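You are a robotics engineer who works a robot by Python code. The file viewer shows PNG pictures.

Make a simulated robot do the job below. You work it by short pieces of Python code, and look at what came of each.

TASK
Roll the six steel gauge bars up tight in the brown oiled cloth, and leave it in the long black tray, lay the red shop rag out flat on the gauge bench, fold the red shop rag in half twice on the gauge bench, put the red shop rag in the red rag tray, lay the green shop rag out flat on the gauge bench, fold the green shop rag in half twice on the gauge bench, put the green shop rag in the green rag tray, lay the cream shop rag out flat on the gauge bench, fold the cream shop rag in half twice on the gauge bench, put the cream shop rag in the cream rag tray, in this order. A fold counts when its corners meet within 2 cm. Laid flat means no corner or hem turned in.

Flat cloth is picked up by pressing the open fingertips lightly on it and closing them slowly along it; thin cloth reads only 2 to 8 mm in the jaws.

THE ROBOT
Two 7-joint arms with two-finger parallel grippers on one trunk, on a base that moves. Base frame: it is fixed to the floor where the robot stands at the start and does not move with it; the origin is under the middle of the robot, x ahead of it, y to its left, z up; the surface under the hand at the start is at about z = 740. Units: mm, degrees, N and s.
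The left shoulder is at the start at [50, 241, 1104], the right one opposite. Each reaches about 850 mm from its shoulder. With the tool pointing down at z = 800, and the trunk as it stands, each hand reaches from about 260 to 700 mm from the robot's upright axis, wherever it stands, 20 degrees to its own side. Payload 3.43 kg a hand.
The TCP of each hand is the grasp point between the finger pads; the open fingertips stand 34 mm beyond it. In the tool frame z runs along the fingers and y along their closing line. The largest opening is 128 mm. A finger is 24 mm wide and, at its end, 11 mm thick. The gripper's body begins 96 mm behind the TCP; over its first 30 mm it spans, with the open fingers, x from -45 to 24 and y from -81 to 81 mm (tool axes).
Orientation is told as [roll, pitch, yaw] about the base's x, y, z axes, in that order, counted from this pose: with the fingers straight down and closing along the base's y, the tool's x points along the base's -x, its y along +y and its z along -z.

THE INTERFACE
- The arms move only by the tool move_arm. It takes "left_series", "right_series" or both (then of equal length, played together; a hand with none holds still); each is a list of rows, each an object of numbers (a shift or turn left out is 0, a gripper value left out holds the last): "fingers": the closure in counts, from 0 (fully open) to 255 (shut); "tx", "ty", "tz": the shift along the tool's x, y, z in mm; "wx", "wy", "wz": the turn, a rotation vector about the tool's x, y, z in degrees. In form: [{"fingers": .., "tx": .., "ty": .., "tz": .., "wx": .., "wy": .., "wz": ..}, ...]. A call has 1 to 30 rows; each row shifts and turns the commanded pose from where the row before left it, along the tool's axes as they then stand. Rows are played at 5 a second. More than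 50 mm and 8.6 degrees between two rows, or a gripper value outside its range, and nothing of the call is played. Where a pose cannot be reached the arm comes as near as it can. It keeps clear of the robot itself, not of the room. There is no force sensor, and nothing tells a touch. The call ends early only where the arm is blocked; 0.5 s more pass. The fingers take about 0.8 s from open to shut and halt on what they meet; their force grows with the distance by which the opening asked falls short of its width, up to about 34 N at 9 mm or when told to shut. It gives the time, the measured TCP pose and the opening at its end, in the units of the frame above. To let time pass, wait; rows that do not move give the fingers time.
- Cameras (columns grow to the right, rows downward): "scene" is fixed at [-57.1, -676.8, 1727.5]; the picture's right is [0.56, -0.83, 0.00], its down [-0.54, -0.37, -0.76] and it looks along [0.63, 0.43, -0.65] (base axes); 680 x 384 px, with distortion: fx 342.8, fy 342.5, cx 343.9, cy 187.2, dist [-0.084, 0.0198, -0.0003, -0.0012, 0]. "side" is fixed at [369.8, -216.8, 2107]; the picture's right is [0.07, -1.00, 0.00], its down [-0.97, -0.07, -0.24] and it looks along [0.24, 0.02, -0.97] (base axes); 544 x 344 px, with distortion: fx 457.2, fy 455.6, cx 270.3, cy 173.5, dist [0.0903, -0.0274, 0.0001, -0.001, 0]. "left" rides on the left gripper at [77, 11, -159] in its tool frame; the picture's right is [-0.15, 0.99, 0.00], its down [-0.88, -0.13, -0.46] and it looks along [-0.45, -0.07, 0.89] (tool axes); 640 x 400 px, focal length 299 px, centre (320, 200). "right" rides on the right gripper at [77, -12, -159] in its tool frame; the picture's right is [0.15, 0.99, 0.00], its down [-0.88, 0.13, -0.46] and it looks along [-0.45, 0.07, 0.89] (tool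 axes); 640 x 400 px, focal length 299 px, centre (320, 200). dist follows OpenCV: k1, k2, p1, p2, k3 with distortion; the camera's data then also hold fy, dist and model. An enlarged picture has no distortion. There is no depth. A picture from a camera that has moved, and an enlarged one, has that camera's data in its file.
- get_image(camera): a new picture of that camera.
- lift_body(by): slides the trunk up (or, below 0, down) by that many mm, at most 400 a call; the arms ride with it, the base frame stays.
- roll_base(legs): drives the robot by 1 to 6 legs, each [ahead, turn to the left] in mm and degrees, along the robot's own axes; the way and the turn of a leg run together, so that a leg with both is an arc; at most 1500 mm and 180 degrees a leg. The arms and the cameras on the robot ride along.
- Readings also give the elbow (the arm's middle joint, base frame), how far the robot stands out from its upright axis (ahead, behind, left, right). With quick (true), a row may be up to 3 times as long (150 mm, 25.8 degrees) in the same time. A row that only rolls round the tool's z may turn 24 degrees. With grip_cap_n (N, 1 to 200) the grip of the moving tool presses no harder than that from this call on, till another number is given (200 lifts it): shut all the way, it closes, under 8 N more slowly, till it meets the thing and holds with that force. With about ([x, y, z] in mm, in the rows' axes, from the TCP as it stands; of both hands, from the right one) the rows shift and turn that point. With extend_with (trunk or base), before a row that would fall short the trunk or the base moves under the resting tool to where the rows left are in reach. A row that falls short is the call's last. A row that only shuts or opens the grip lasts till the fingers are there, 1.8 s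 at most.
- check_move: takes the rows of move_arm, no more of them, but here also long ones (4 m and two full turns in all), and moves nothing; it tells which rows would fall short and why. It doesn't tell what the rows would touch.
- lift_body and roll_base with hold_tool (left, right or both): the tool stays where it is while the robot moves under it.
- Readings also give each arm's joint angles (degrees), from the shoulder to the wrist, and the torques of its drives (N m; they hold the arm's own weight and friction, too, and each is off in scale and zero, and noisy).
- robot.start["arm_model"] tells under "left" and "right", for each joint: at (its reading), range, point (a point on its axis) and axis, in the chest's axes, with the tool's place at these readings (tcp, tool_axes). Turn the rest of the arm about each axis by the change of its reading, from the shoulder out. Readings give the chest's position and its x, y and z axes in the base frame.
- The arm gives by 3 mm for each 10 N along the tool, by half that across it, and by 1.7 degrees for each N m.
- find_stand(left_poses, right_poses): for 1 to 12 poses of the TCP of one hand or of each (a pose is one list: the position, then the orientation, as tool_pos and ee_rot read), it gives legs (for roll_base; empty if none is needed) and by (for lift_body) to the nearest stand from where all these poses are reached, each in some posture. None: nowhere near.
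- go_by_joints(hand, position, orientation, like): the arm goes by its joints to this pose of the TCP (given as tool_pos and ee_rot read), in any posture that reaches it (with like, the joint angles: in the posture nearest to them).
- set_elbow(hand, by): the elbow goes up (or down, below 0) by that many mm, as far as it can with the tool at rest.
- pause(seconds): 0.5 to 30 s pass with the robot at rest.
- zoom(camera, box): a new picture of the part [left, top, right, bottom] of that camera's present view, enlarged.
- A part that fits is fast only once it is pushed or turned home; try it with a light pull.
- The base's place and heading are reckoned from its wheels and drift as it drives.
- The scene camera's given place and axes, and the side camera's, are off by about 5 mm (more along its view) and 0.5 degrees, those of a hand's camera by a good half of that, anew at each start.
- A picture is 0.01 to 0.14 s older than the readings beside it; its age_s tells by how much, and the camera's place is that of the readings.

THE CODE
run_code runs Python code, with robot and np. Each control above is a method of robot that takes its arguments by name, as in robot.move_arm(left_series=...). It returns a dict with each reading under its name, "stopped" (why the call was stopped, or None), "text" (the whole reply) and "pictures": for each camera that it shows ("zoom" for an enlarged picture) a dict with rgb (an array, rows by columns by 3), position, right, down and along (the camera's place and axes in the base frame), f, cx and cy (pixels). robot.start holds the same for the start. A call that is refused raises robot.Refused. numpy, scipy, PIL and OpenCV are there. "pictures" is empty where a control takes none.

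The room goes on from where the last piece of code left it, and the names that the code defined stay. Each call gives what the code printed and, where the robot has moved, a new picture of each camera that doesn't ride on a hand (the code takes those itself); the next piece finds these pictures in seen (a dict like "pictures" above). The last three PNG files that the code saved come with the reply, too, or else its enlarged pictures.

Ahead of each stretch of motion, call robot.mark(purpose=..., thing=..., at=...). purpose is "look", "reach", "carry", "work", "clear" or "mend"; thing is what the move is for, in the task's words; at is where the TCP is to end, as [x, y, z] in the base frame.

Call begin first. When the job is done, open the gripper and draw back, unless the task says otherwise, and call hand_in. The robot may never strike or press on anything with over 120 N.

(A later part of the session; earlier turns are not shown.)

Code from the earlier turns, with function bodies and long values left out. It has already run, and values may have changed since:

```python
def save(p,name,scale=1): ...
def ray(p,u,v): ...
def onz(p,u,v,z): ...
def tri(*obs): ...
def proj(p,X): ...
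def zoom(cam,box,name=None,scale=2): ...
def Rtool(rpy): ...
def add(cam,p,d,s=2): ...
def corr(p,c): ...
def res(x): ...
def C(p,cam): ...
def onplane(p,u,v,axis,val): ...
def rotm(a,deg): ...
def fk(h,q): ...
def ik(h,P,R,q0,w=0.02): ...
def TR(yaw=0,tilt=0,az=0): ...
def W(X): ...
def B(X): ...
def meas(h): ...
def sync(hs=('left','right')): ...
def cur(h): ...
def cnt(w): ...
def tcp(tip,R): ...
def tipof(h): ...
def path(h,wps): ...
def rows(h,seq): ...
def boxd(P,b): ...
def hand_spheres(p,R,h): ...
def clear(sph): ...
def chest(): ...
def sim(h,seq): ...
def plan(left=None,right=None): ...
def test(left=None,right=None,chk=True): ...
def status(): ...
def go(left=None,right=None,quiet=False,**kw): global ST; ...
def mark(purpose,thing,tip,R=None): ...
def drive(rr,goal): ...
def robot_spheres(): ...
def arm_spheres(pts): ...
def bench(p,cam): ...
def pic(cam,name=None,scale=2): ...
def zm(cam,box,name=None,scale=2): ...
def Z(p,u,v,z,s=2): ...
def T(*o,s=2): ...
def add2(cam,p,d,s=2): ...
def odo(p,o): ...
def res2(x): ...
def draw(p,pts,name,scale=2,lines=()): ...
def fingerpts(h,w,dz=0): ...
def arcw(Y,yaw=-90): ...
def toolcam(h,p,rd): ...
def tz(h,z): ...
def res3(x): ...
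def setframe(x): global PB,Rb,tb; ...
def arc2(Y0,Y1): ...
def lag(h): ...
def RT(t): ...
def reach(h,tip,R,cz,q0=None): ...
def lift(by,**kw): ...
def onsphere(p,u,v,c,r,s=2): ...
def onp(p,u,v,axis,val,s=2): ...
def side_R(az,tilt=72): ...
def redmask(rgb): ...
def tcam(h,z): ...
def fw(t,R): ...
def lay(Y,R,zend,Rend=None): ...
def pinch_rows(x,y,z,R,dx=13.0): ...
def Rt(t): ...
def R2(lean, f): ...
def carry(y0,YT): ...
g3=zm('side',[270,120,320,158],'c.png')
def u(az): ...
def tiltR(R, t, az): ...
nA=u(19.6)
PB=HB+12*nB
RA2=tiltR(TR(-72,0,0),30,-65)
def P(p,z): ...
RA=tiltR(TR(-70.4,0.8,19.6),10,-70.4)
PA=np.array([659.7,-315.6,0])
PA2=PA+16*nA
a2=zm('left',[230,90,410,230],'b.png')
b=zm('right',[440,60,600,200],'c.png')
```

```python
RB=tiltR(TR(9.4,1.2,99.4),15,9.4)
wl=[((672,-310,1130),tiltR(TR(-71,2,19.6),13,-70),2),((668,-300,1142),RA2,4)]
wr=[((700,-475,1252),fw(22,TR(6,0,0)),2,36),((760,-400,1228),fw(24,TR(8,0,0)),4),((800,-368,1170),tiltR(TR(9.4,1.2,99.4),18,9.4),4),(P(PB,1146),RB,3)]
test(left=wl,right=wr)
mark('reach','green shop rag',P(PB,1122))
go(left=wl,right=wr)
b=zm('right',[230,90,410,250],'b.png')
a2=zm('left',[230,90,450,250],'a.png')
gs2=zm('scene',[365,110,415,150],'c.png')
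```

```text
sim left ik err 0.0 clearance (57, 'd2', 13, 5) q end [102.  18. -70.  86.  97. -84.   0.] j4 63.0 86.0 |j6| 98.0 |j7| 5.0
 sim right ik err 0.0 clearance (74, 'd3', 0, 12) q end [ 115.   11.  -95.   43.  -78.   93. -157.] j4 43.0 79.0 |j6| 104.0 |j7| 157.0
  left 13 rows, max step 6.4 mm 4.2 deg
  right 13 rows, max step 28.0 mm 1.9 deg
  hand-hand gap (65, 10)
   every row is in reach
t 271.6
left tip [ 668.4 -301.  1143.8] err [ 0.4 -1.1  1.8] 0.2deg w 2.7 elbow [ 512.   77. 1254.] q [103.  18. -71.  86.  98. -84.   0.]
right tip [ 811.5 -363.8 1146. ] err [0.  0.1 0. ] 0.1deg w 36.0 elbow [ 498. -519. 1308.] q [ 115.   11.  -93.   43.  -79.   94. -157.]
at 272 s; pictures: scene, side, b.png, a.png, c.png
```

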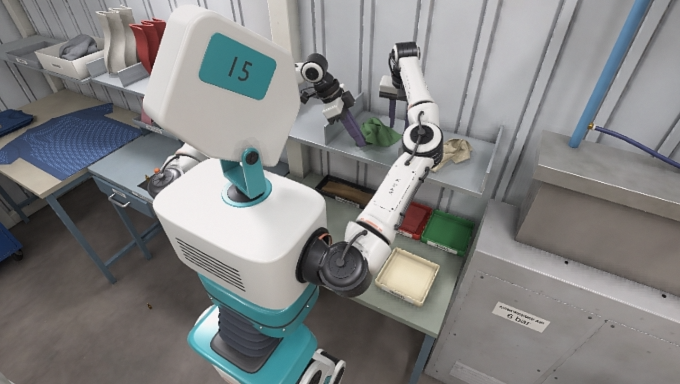

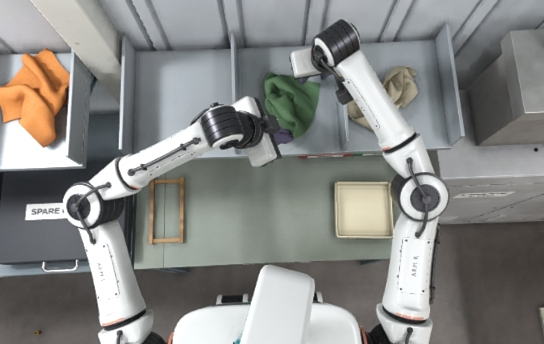

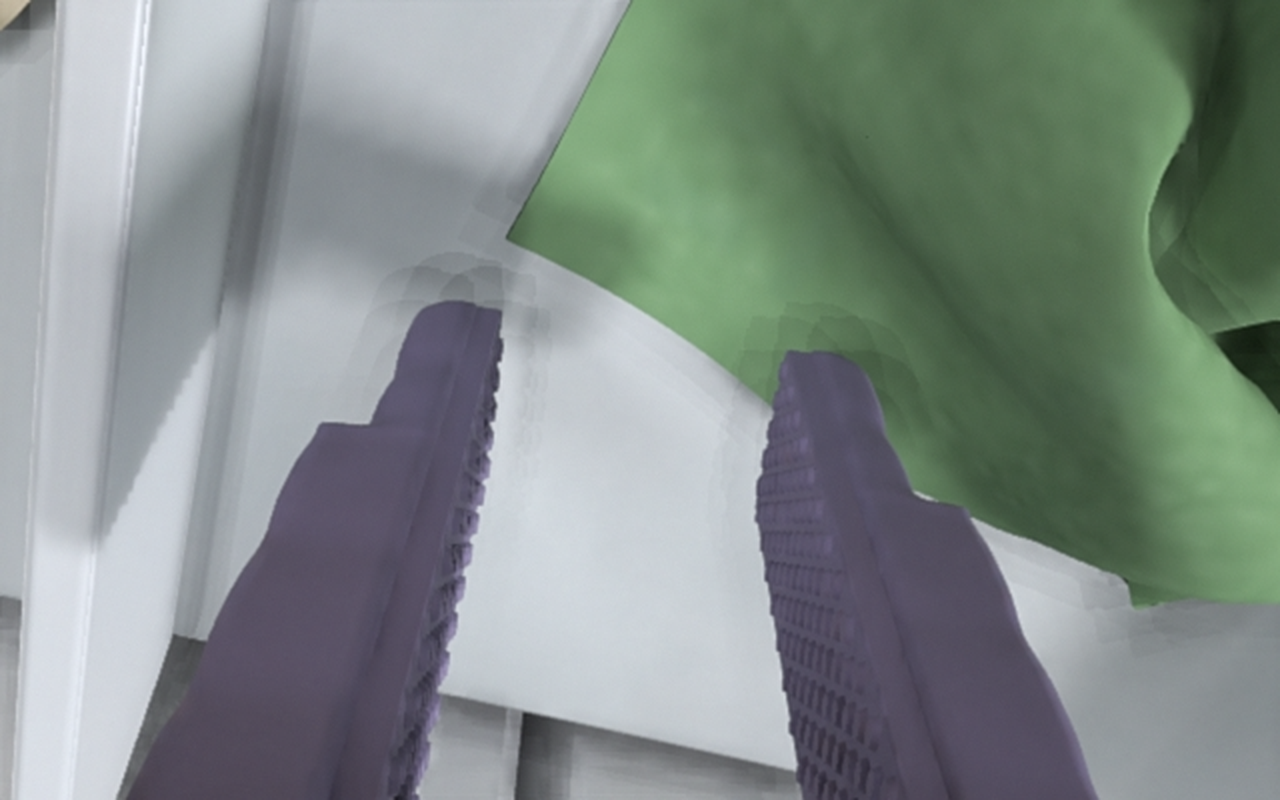

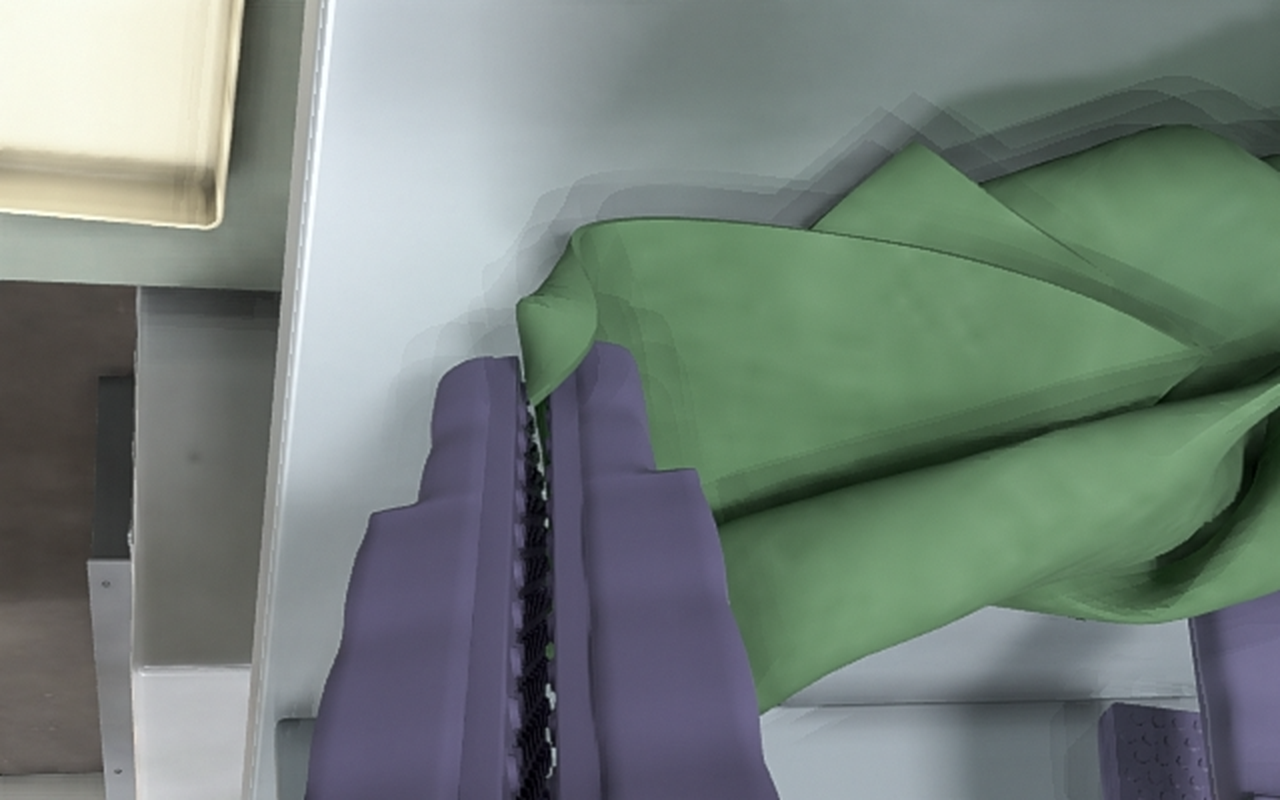

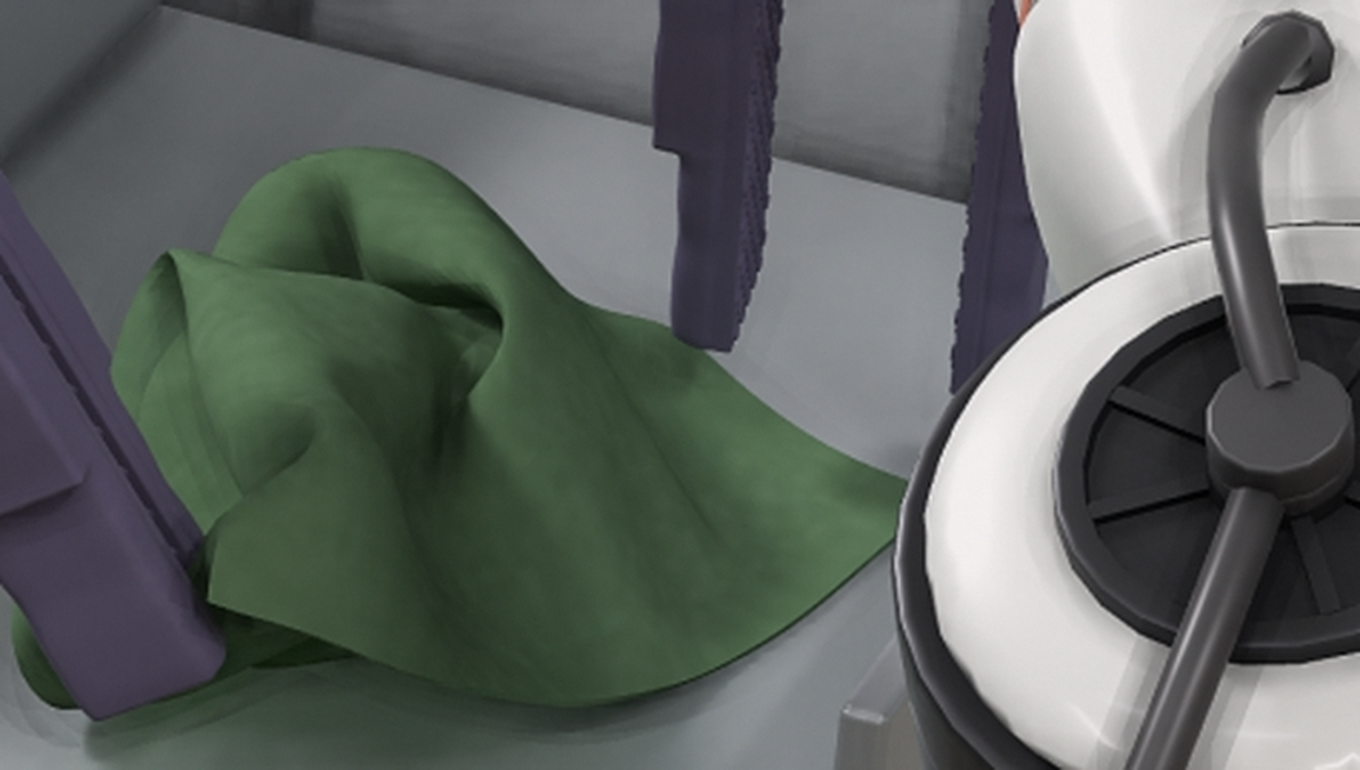

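```python
print([Z(b,*uv,1121) for uv in [(506,237),(560,135),(632,0),(620,297),(770,405)]])
b1=pic('right','a.png')
print([Z(gs2,*uv,1121) for uv in [(895,540),(780,630),(600,704)]])
```

```text
[array([ 805.9, -383.8, 1121. ]), array([ 788.1, -380.7, 1121. ]), array([ 767.2, -376.9, 1121. ]), array([ 810.4, -365.1, 1121. ]), array([ 822. , -336.8, 1121. ])]
[array([ 793.5, -382.3, 1121. ]), array([ 758.3, -375.3, 1121. ]), array([ 723.7, -357.2, 1121. ])]
at 272 s; pictures: a.png
```

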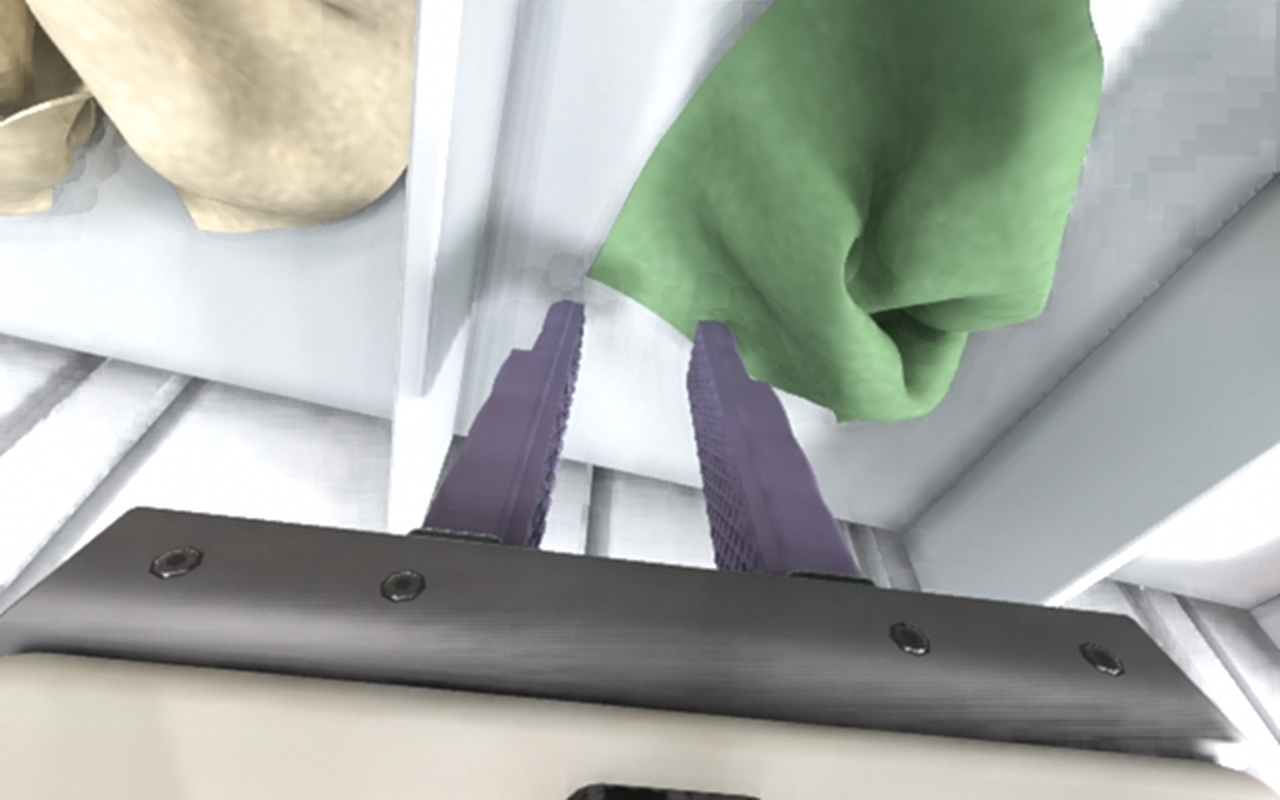

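```python
nB=u(80); RB=tiltR(TR(-10,0.8,80),12,-10)
PB=np.array([805.9,-383.8,0])+17*u(170)+13.5*nB
print(PB)
wr=[(P(PB,1134),RB,3,35),(P(PB,1119.5),RB,3)]
test(right=wr)
go(right=wr)
b=zm('right',[230,90,410,230],'b.png')
```

```text
[ 791.5 -367.6    0. ]
 sim right ik err 0.0 clearance (48, 'd3', 12, 5) q end [ 114.   12.  -96.   50.  -79.   96. -133.] j4 45.0 50.0 |j6| 97.0 |j7| 149.0
  right 6 rows, max step 9.4 mm 6.6 deg
  hand-hand gap (59, 1)
   every row is in reach
t 273.0
left tip [ 667.9 -300.7 1144.1] err [-0.  -0.8  2.1] 0.2deg w 2.7 elbow [ 514.   77. 1253.] q [103.  18. -71.  86.  98. -84.   0.]
right tip [ 791.5 -367.6 1123.9] err [-0.  -0.1  4.4] 0.2deg w 35.1 elbow [ 497. -525. 1307.] q [ 115.   12.  -98.   49.  -78.   95. -133.]
at 273 s; pictures: scene, side, b.png
```

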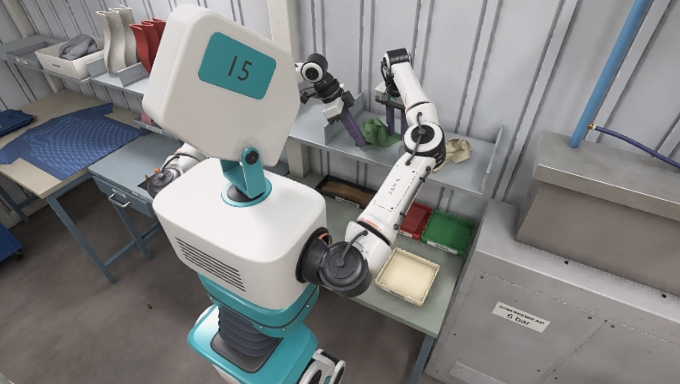

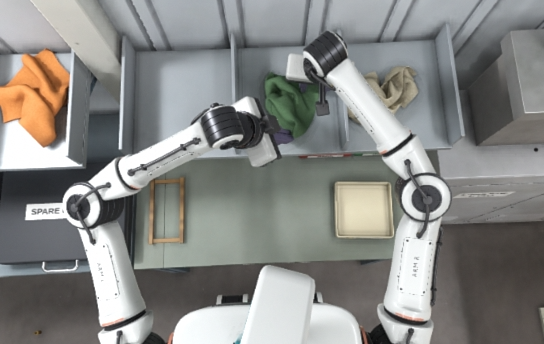

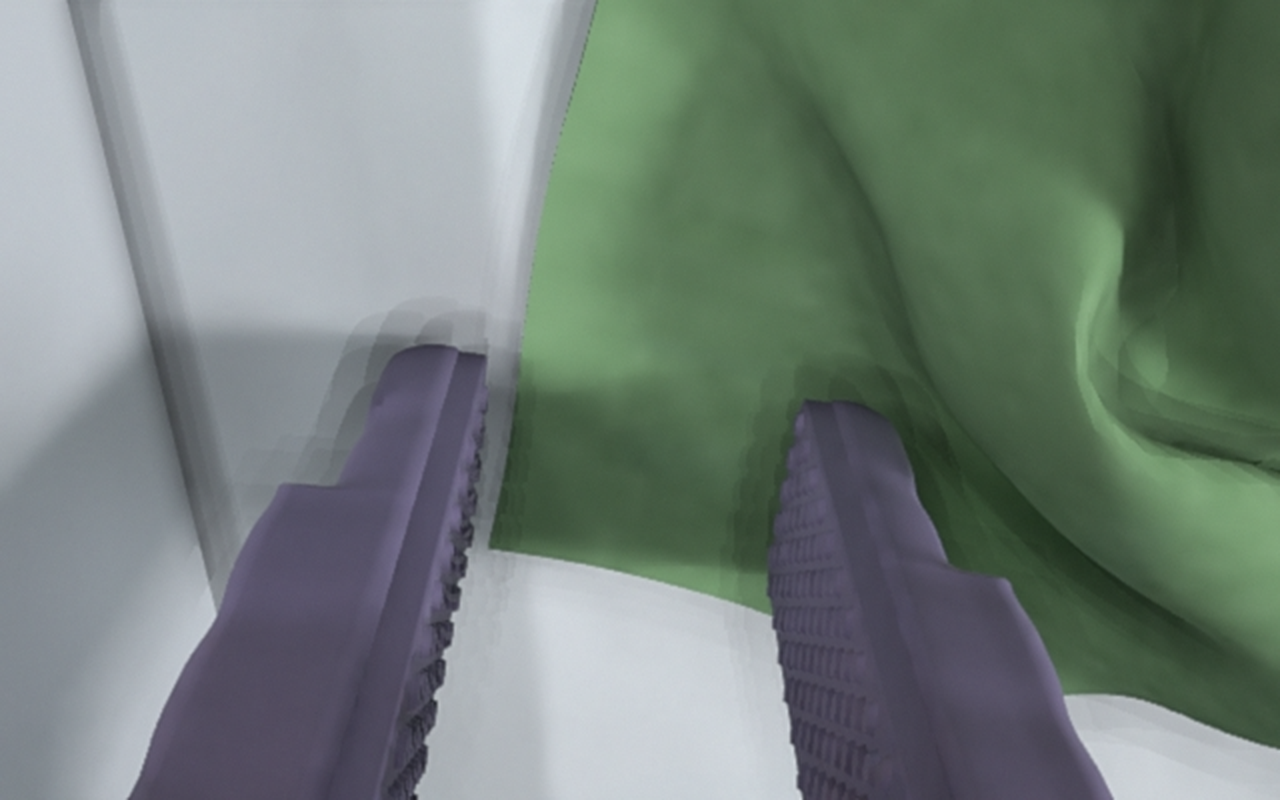

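```python
PB2=PB+16*nB
RB2=tiltR(TR(-10,2.5,80),12,-10)
go(right=[(None,None,1,31),(P(PB2,1119.5),RB2,7,[26,21,16,11,6,0,0]),(None,None,2),(P(PB2+np.array([-4,0,0]),1142),tiltR(TR(-12,2.5,80),15,-10),3)])
b=zm('right',[230,90,410,250],'b.png')
gs2=zm('scene',[355,105,415,155],'c.png')
```

```text
t 280.8
left tip [ 668.6 -300.7 1143.9] err [ 0.6 -0.8  1.9] 0.2deg w 2.7 elbow [ 514.   77. 1253.] q [103.  18. -71.  86.  98. -84.   0.]
right tip [ 790.6 -353.6 1143.1] err [ 0.4 -1.8  1.1] 0.4deg w 2.3 elbow [ 491. -528. 1317.] q [ 117.   12.  -97.   52.  -78.   94. -128.]
at 281 s; pictures: scene, side, b.png, c.png
```

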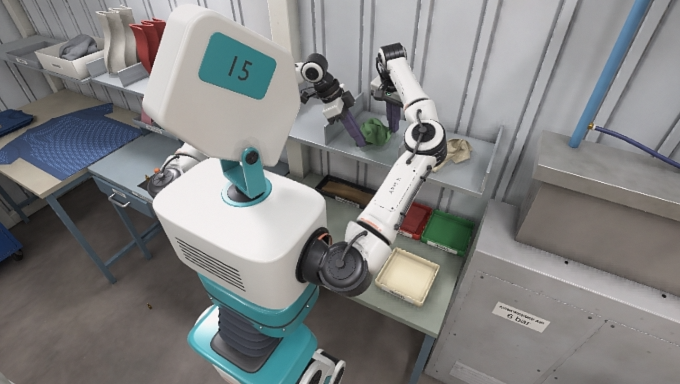

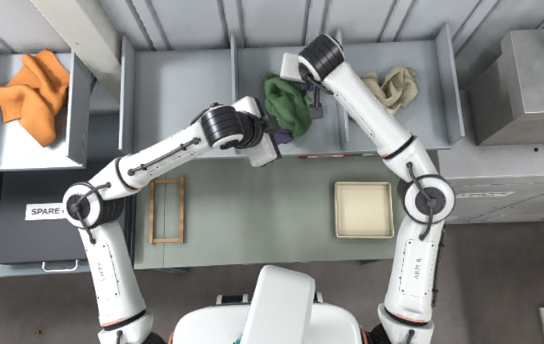

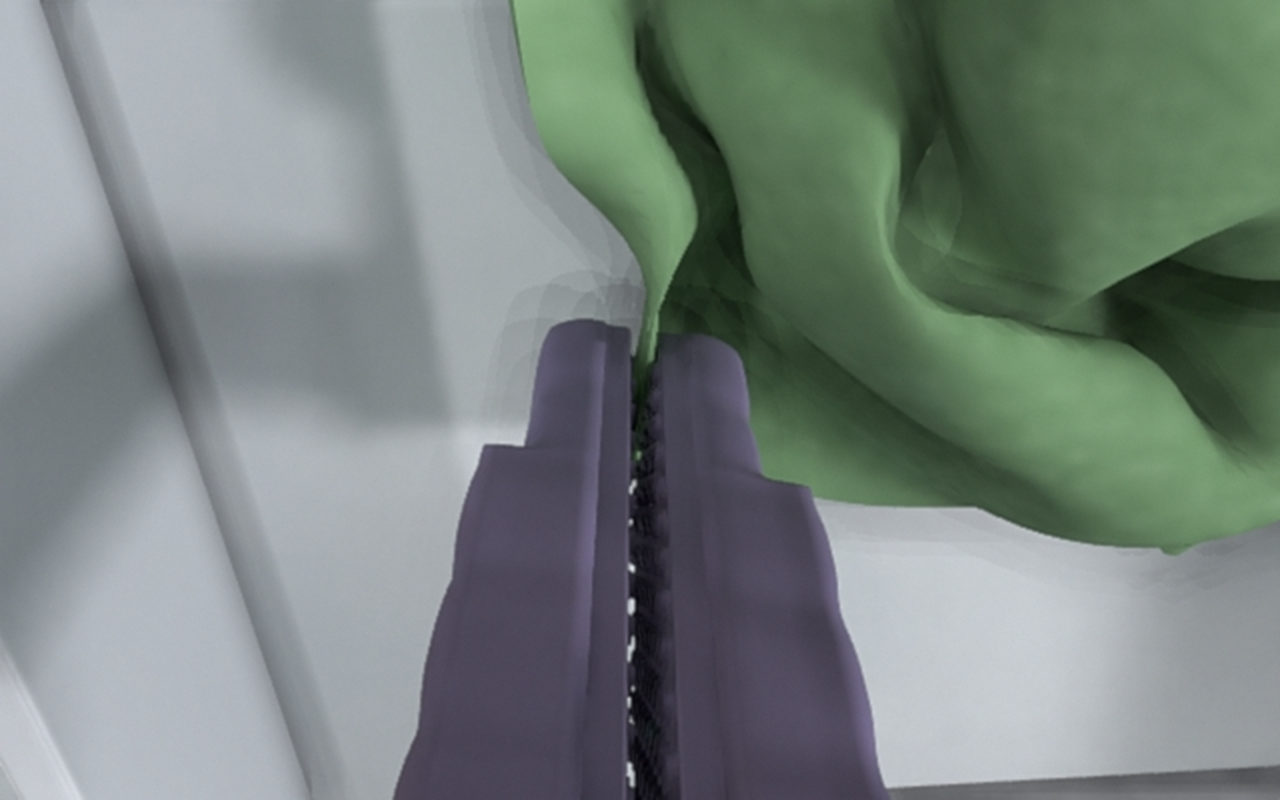

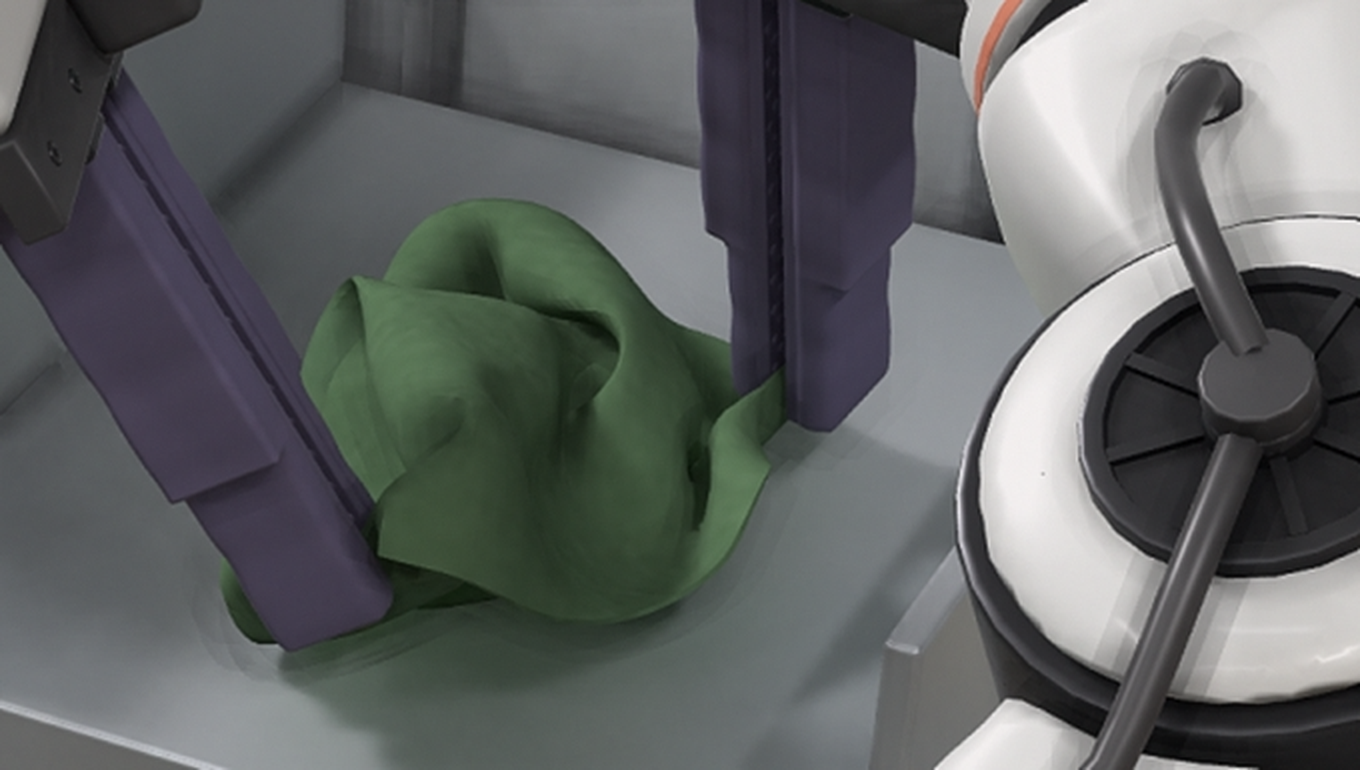

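```python
wl3=[((662,-288,1172),RA2,2),((635,-250,1238),tiltR(fw(15,TR(-78,0,0)),20,-90),5),((595,-218,1305),tiltR(fw(28,TR(-85,0,0)),10,-90),5),((545,-207,1325),tiltR(Rt(32),4,-90),4)]
wr3=[((780,-356,1175),fw(20,TR(-17,0,0)),2),((725,-375,1248),fw(26,TR(-38,0,0)),5),((635,-392,1312),fw(31,TR(-68,0,0)),5),((545,-393,1325),tiltR(Rt(32),4,90),4)]
test(left=wl3,right=wr3)
mark('carry','green shop rag',(470,-232,1020))
go(left=wl3,right=wr3)
s=zm('scene',[300,50,440,180],'a.png')
p=zm('side',[220,90,360,210],'b.png')
b=pic('right','c.png')
```

```text
sim left ik err 0.0 clearance (69, 'd2', 13, 0) q end [ 135.   16.  -65.   90.  105. -114.   -6.] j4 82.0 90.0 |j6| 114.0 |j7| 6.0
 sim right ik err 0.0 clearance (75, 'd3', 12, 0) q end [153.  39. -89. 100. -61. 102. -23.] j4 57.0 100.0 |j6| 102.0 |j7| 124.0
  left 16 rows, max step 18.6 mm 3.8 deg
  right 16 rows, max step 27.9 mm 6.1 deg
  hand-hand gap (49, 0)
   every row is in reach
t 284.5
left tip [ 544.5 -209.6 1326.8] err [-0.6 -2.7  1.8] 0.4deg w 2.7 elbow [ 389.   80. 1431.] q [ 145.   18.  -79.   90.  114. -104.  -10.]
right tip [ 543.6 -391.6 1326.9] err [-1.3  1.4  2. ] 0.2deg w 2.6 elbow [ 334. -661. 1404.] q [152.  39. -88. 100. -61. 102. -22.]
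at 286 s; pictures: scene, side, a.png, b.png, c.png
```

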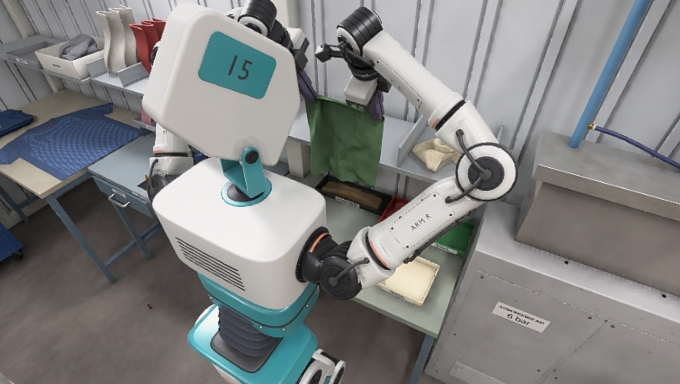

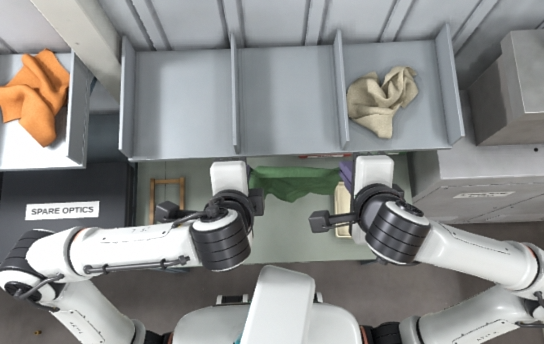

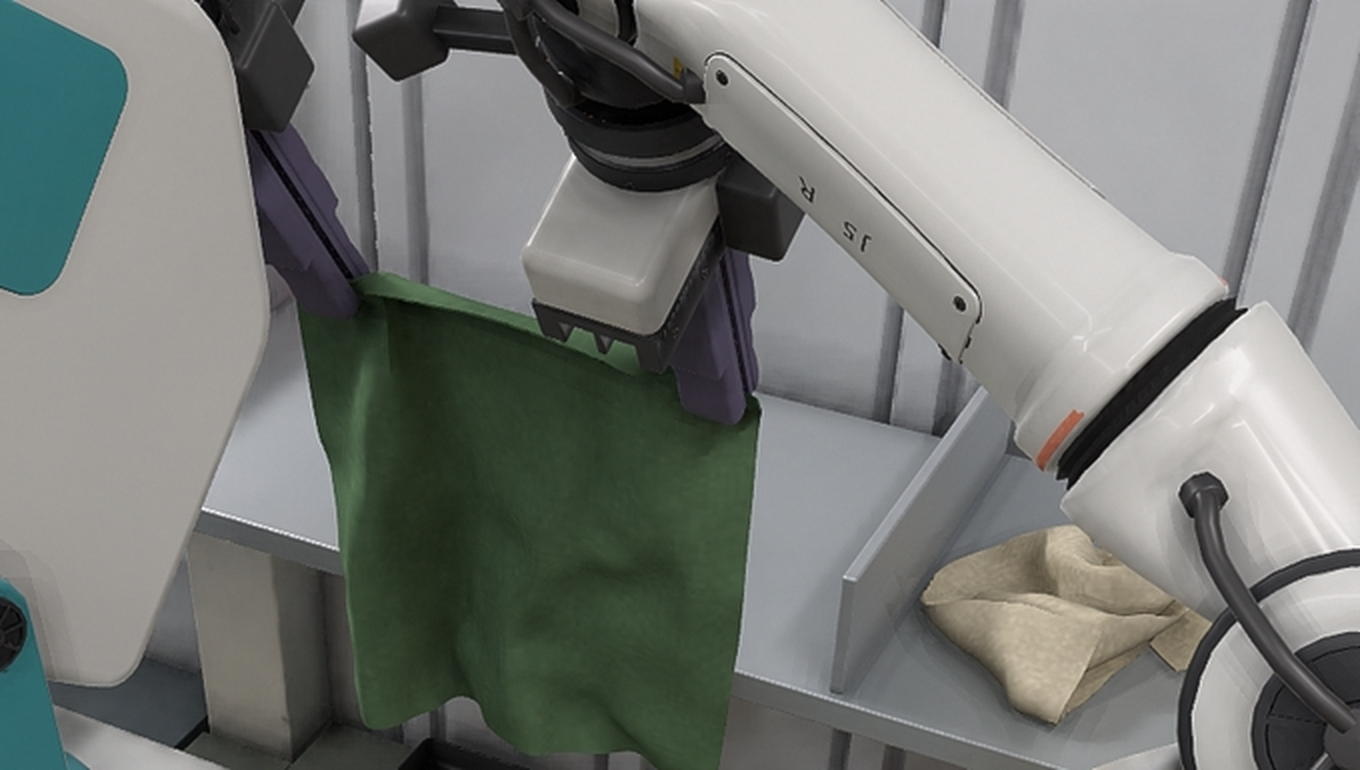

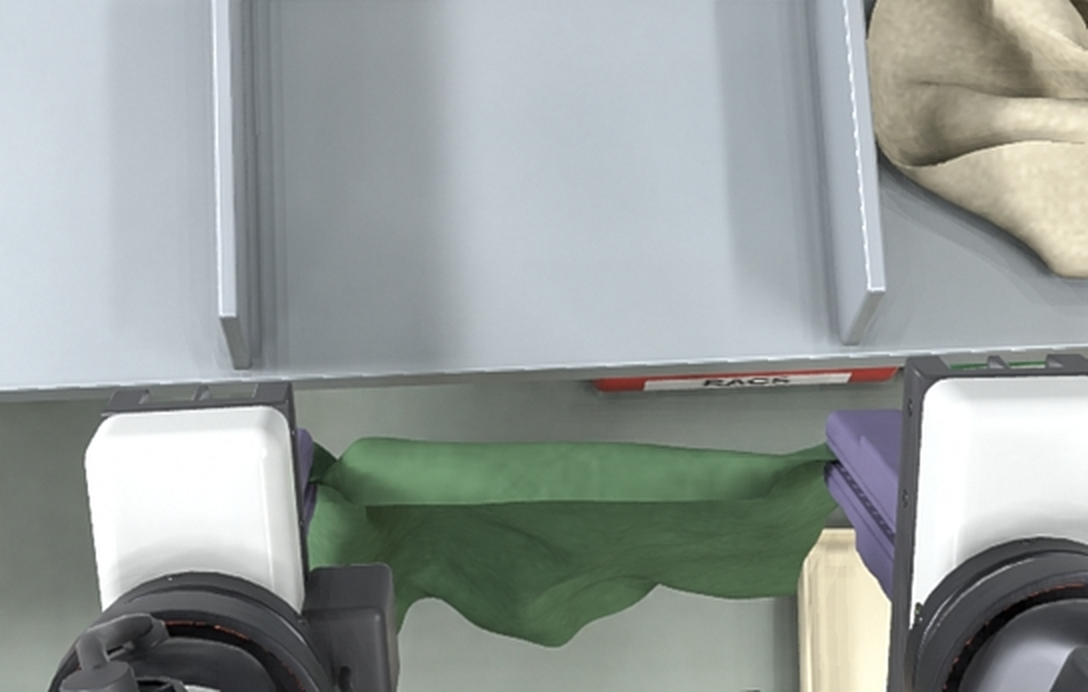

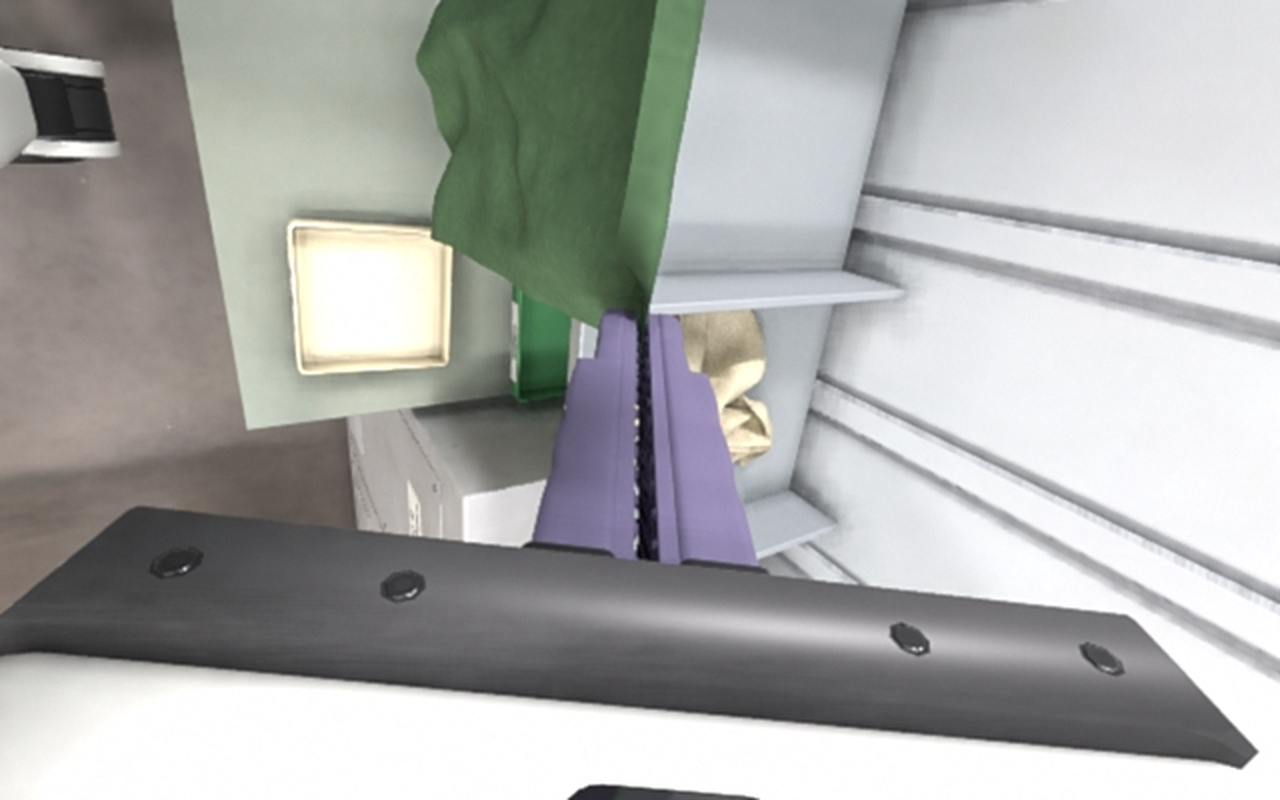

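```python
a=pic('left','a.png')
s2=zm('scene',[315,90,395,200],'b.png')
s3=zm('scene',[322,88,352,110],'c.png')
```

```text
at 289 s; pictures: a.png, b.png, c.png
```

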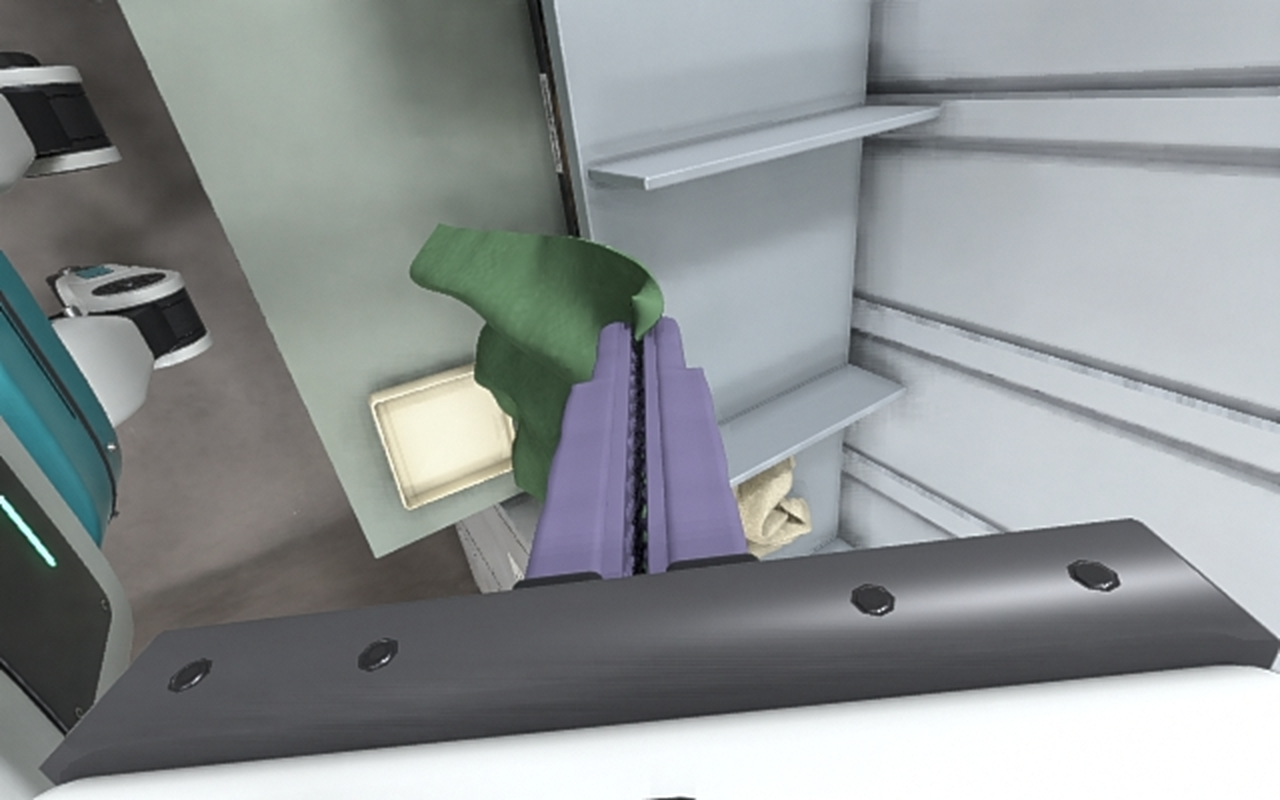

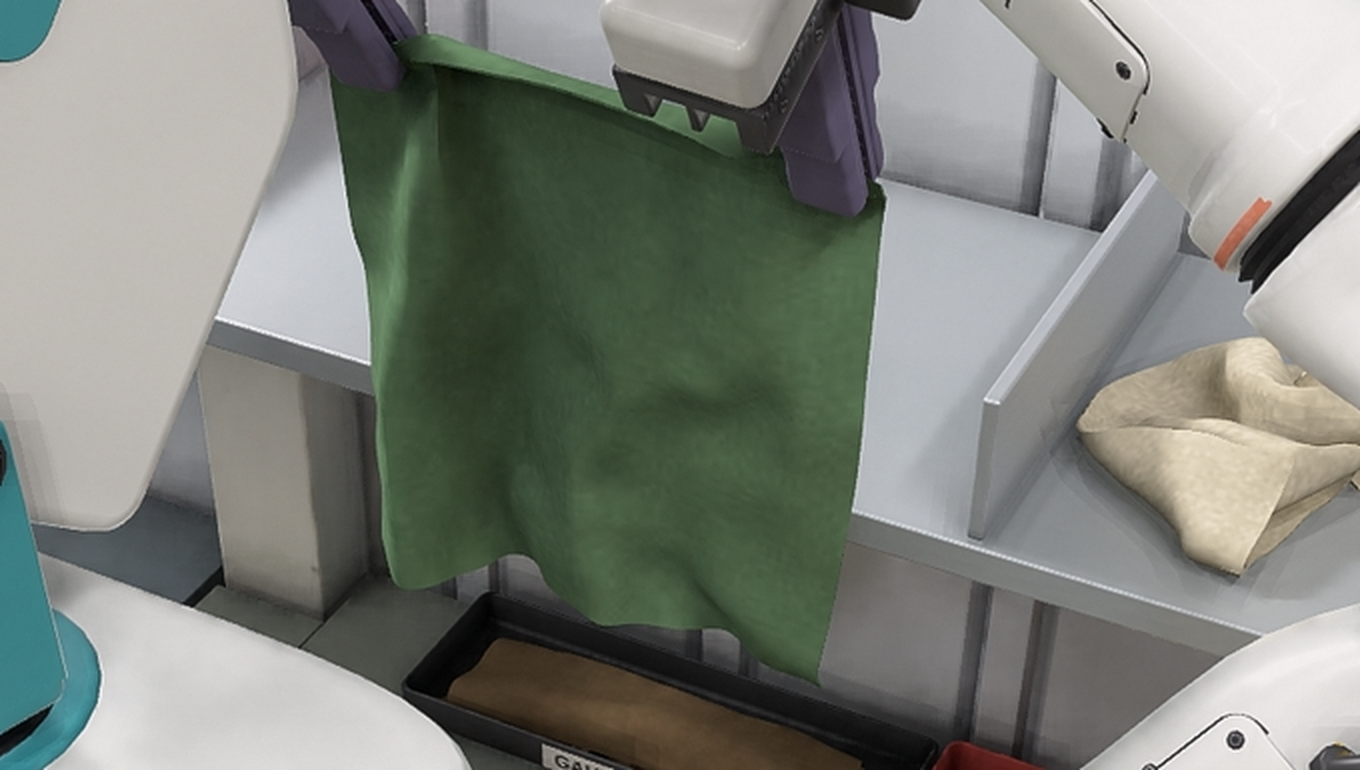

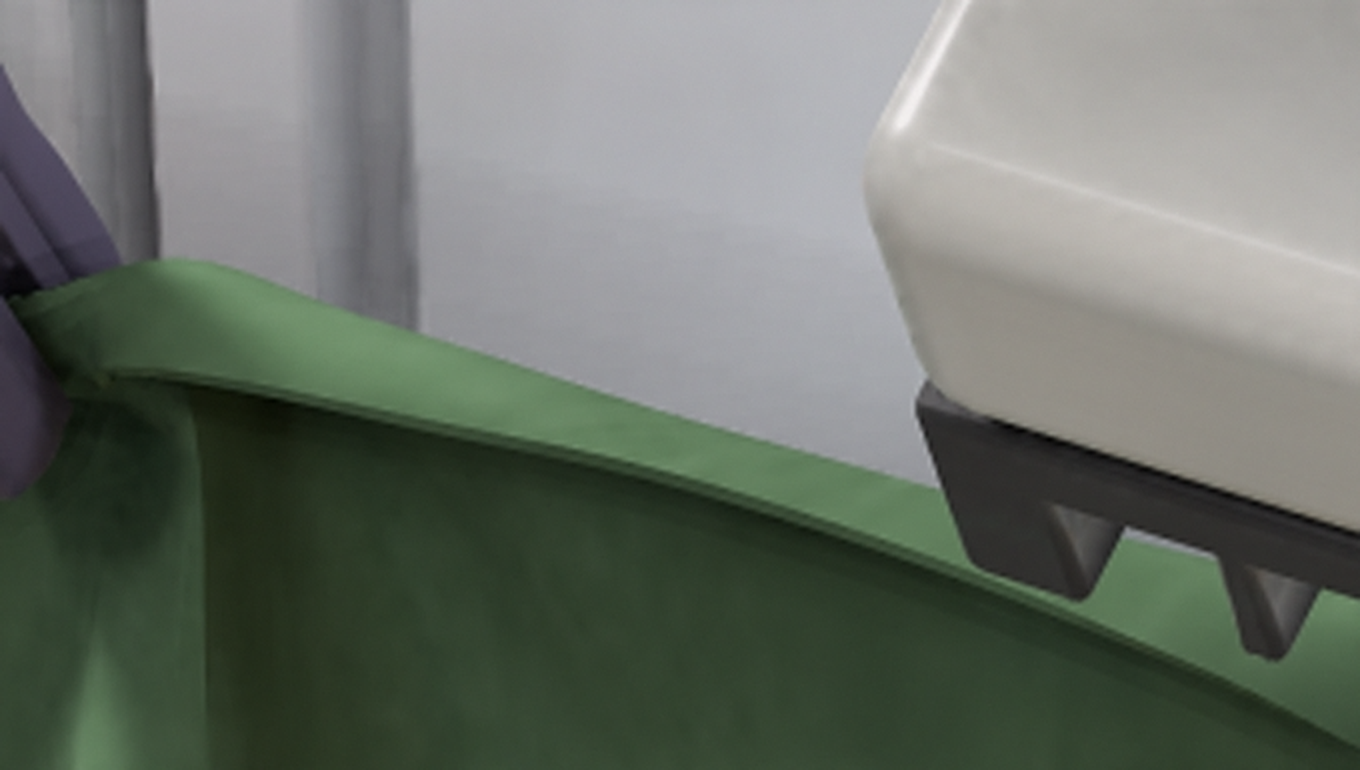

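```python
print('BR',T((b,432,237),(s2,820,686)))
wl=[((505,-180,1270),tiltR(Rt(24),3,-90),4),((478,-145,1140),tiltR(Rt(12),2,-90),6),((455,-133,1025),Rt(2),6)]
wr=[((505,-368,1270),tiltR(Rt(24),3,90),4),((478,-339,1140),tiltR(Rt(12),2,90),6),((455,-331,1025),Rt(2),6)]
test(left=wl,right=wr)
go(left=wl,right=wr)
a=pic('left','a.png')
p=zm('side',[200,170,340,280],'b.png')
b=pic('right','c.png')
```

```text
BR (array([ 536.4, -401. , 1108. ]), array([4.3, 4.3]))
 sim left ik err 0.0 clearance (110, 'd2', 11, 15) q end [119.  36. -92. 132. 115. -86.   5.] j4 93.0 132.0 |j6| 105.0 |j7| 9.0
 sim right ik err 0.0 clearance (111, 'shelf', 11, 15) q end [ 130.   31. -103.  130.  -60.   76.    1.] j4 101.0 130.0 |j6| 102.0 |j7| 21.0
  left 16 rows, max step 24.0 mm 2.0 deg
  right 16 rows, max step 23.8 mm 2.0 deg
  hand-hand gap (45, 15)
   every row is in reach
t 292.6
left tip [ 455.4 -133.6 1027. ] err [ 0.5 -0.8  2. ] 0.3deg w 2.3 elbow [ 453.  164. 1303.] q [118.  36. -92. 131. 115. -87.   5.]
right tip [ 454.8 -329.5 1025.1] err [-0.2  1.4  0.1] 0.4deg w 2.6 elbow [ 430. -625. 1356.] q [ 130.   30. -103.  129.  -60.   76.    1.]
at 293 s; pictures: scene, side, a.png, b.png, c.png
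```

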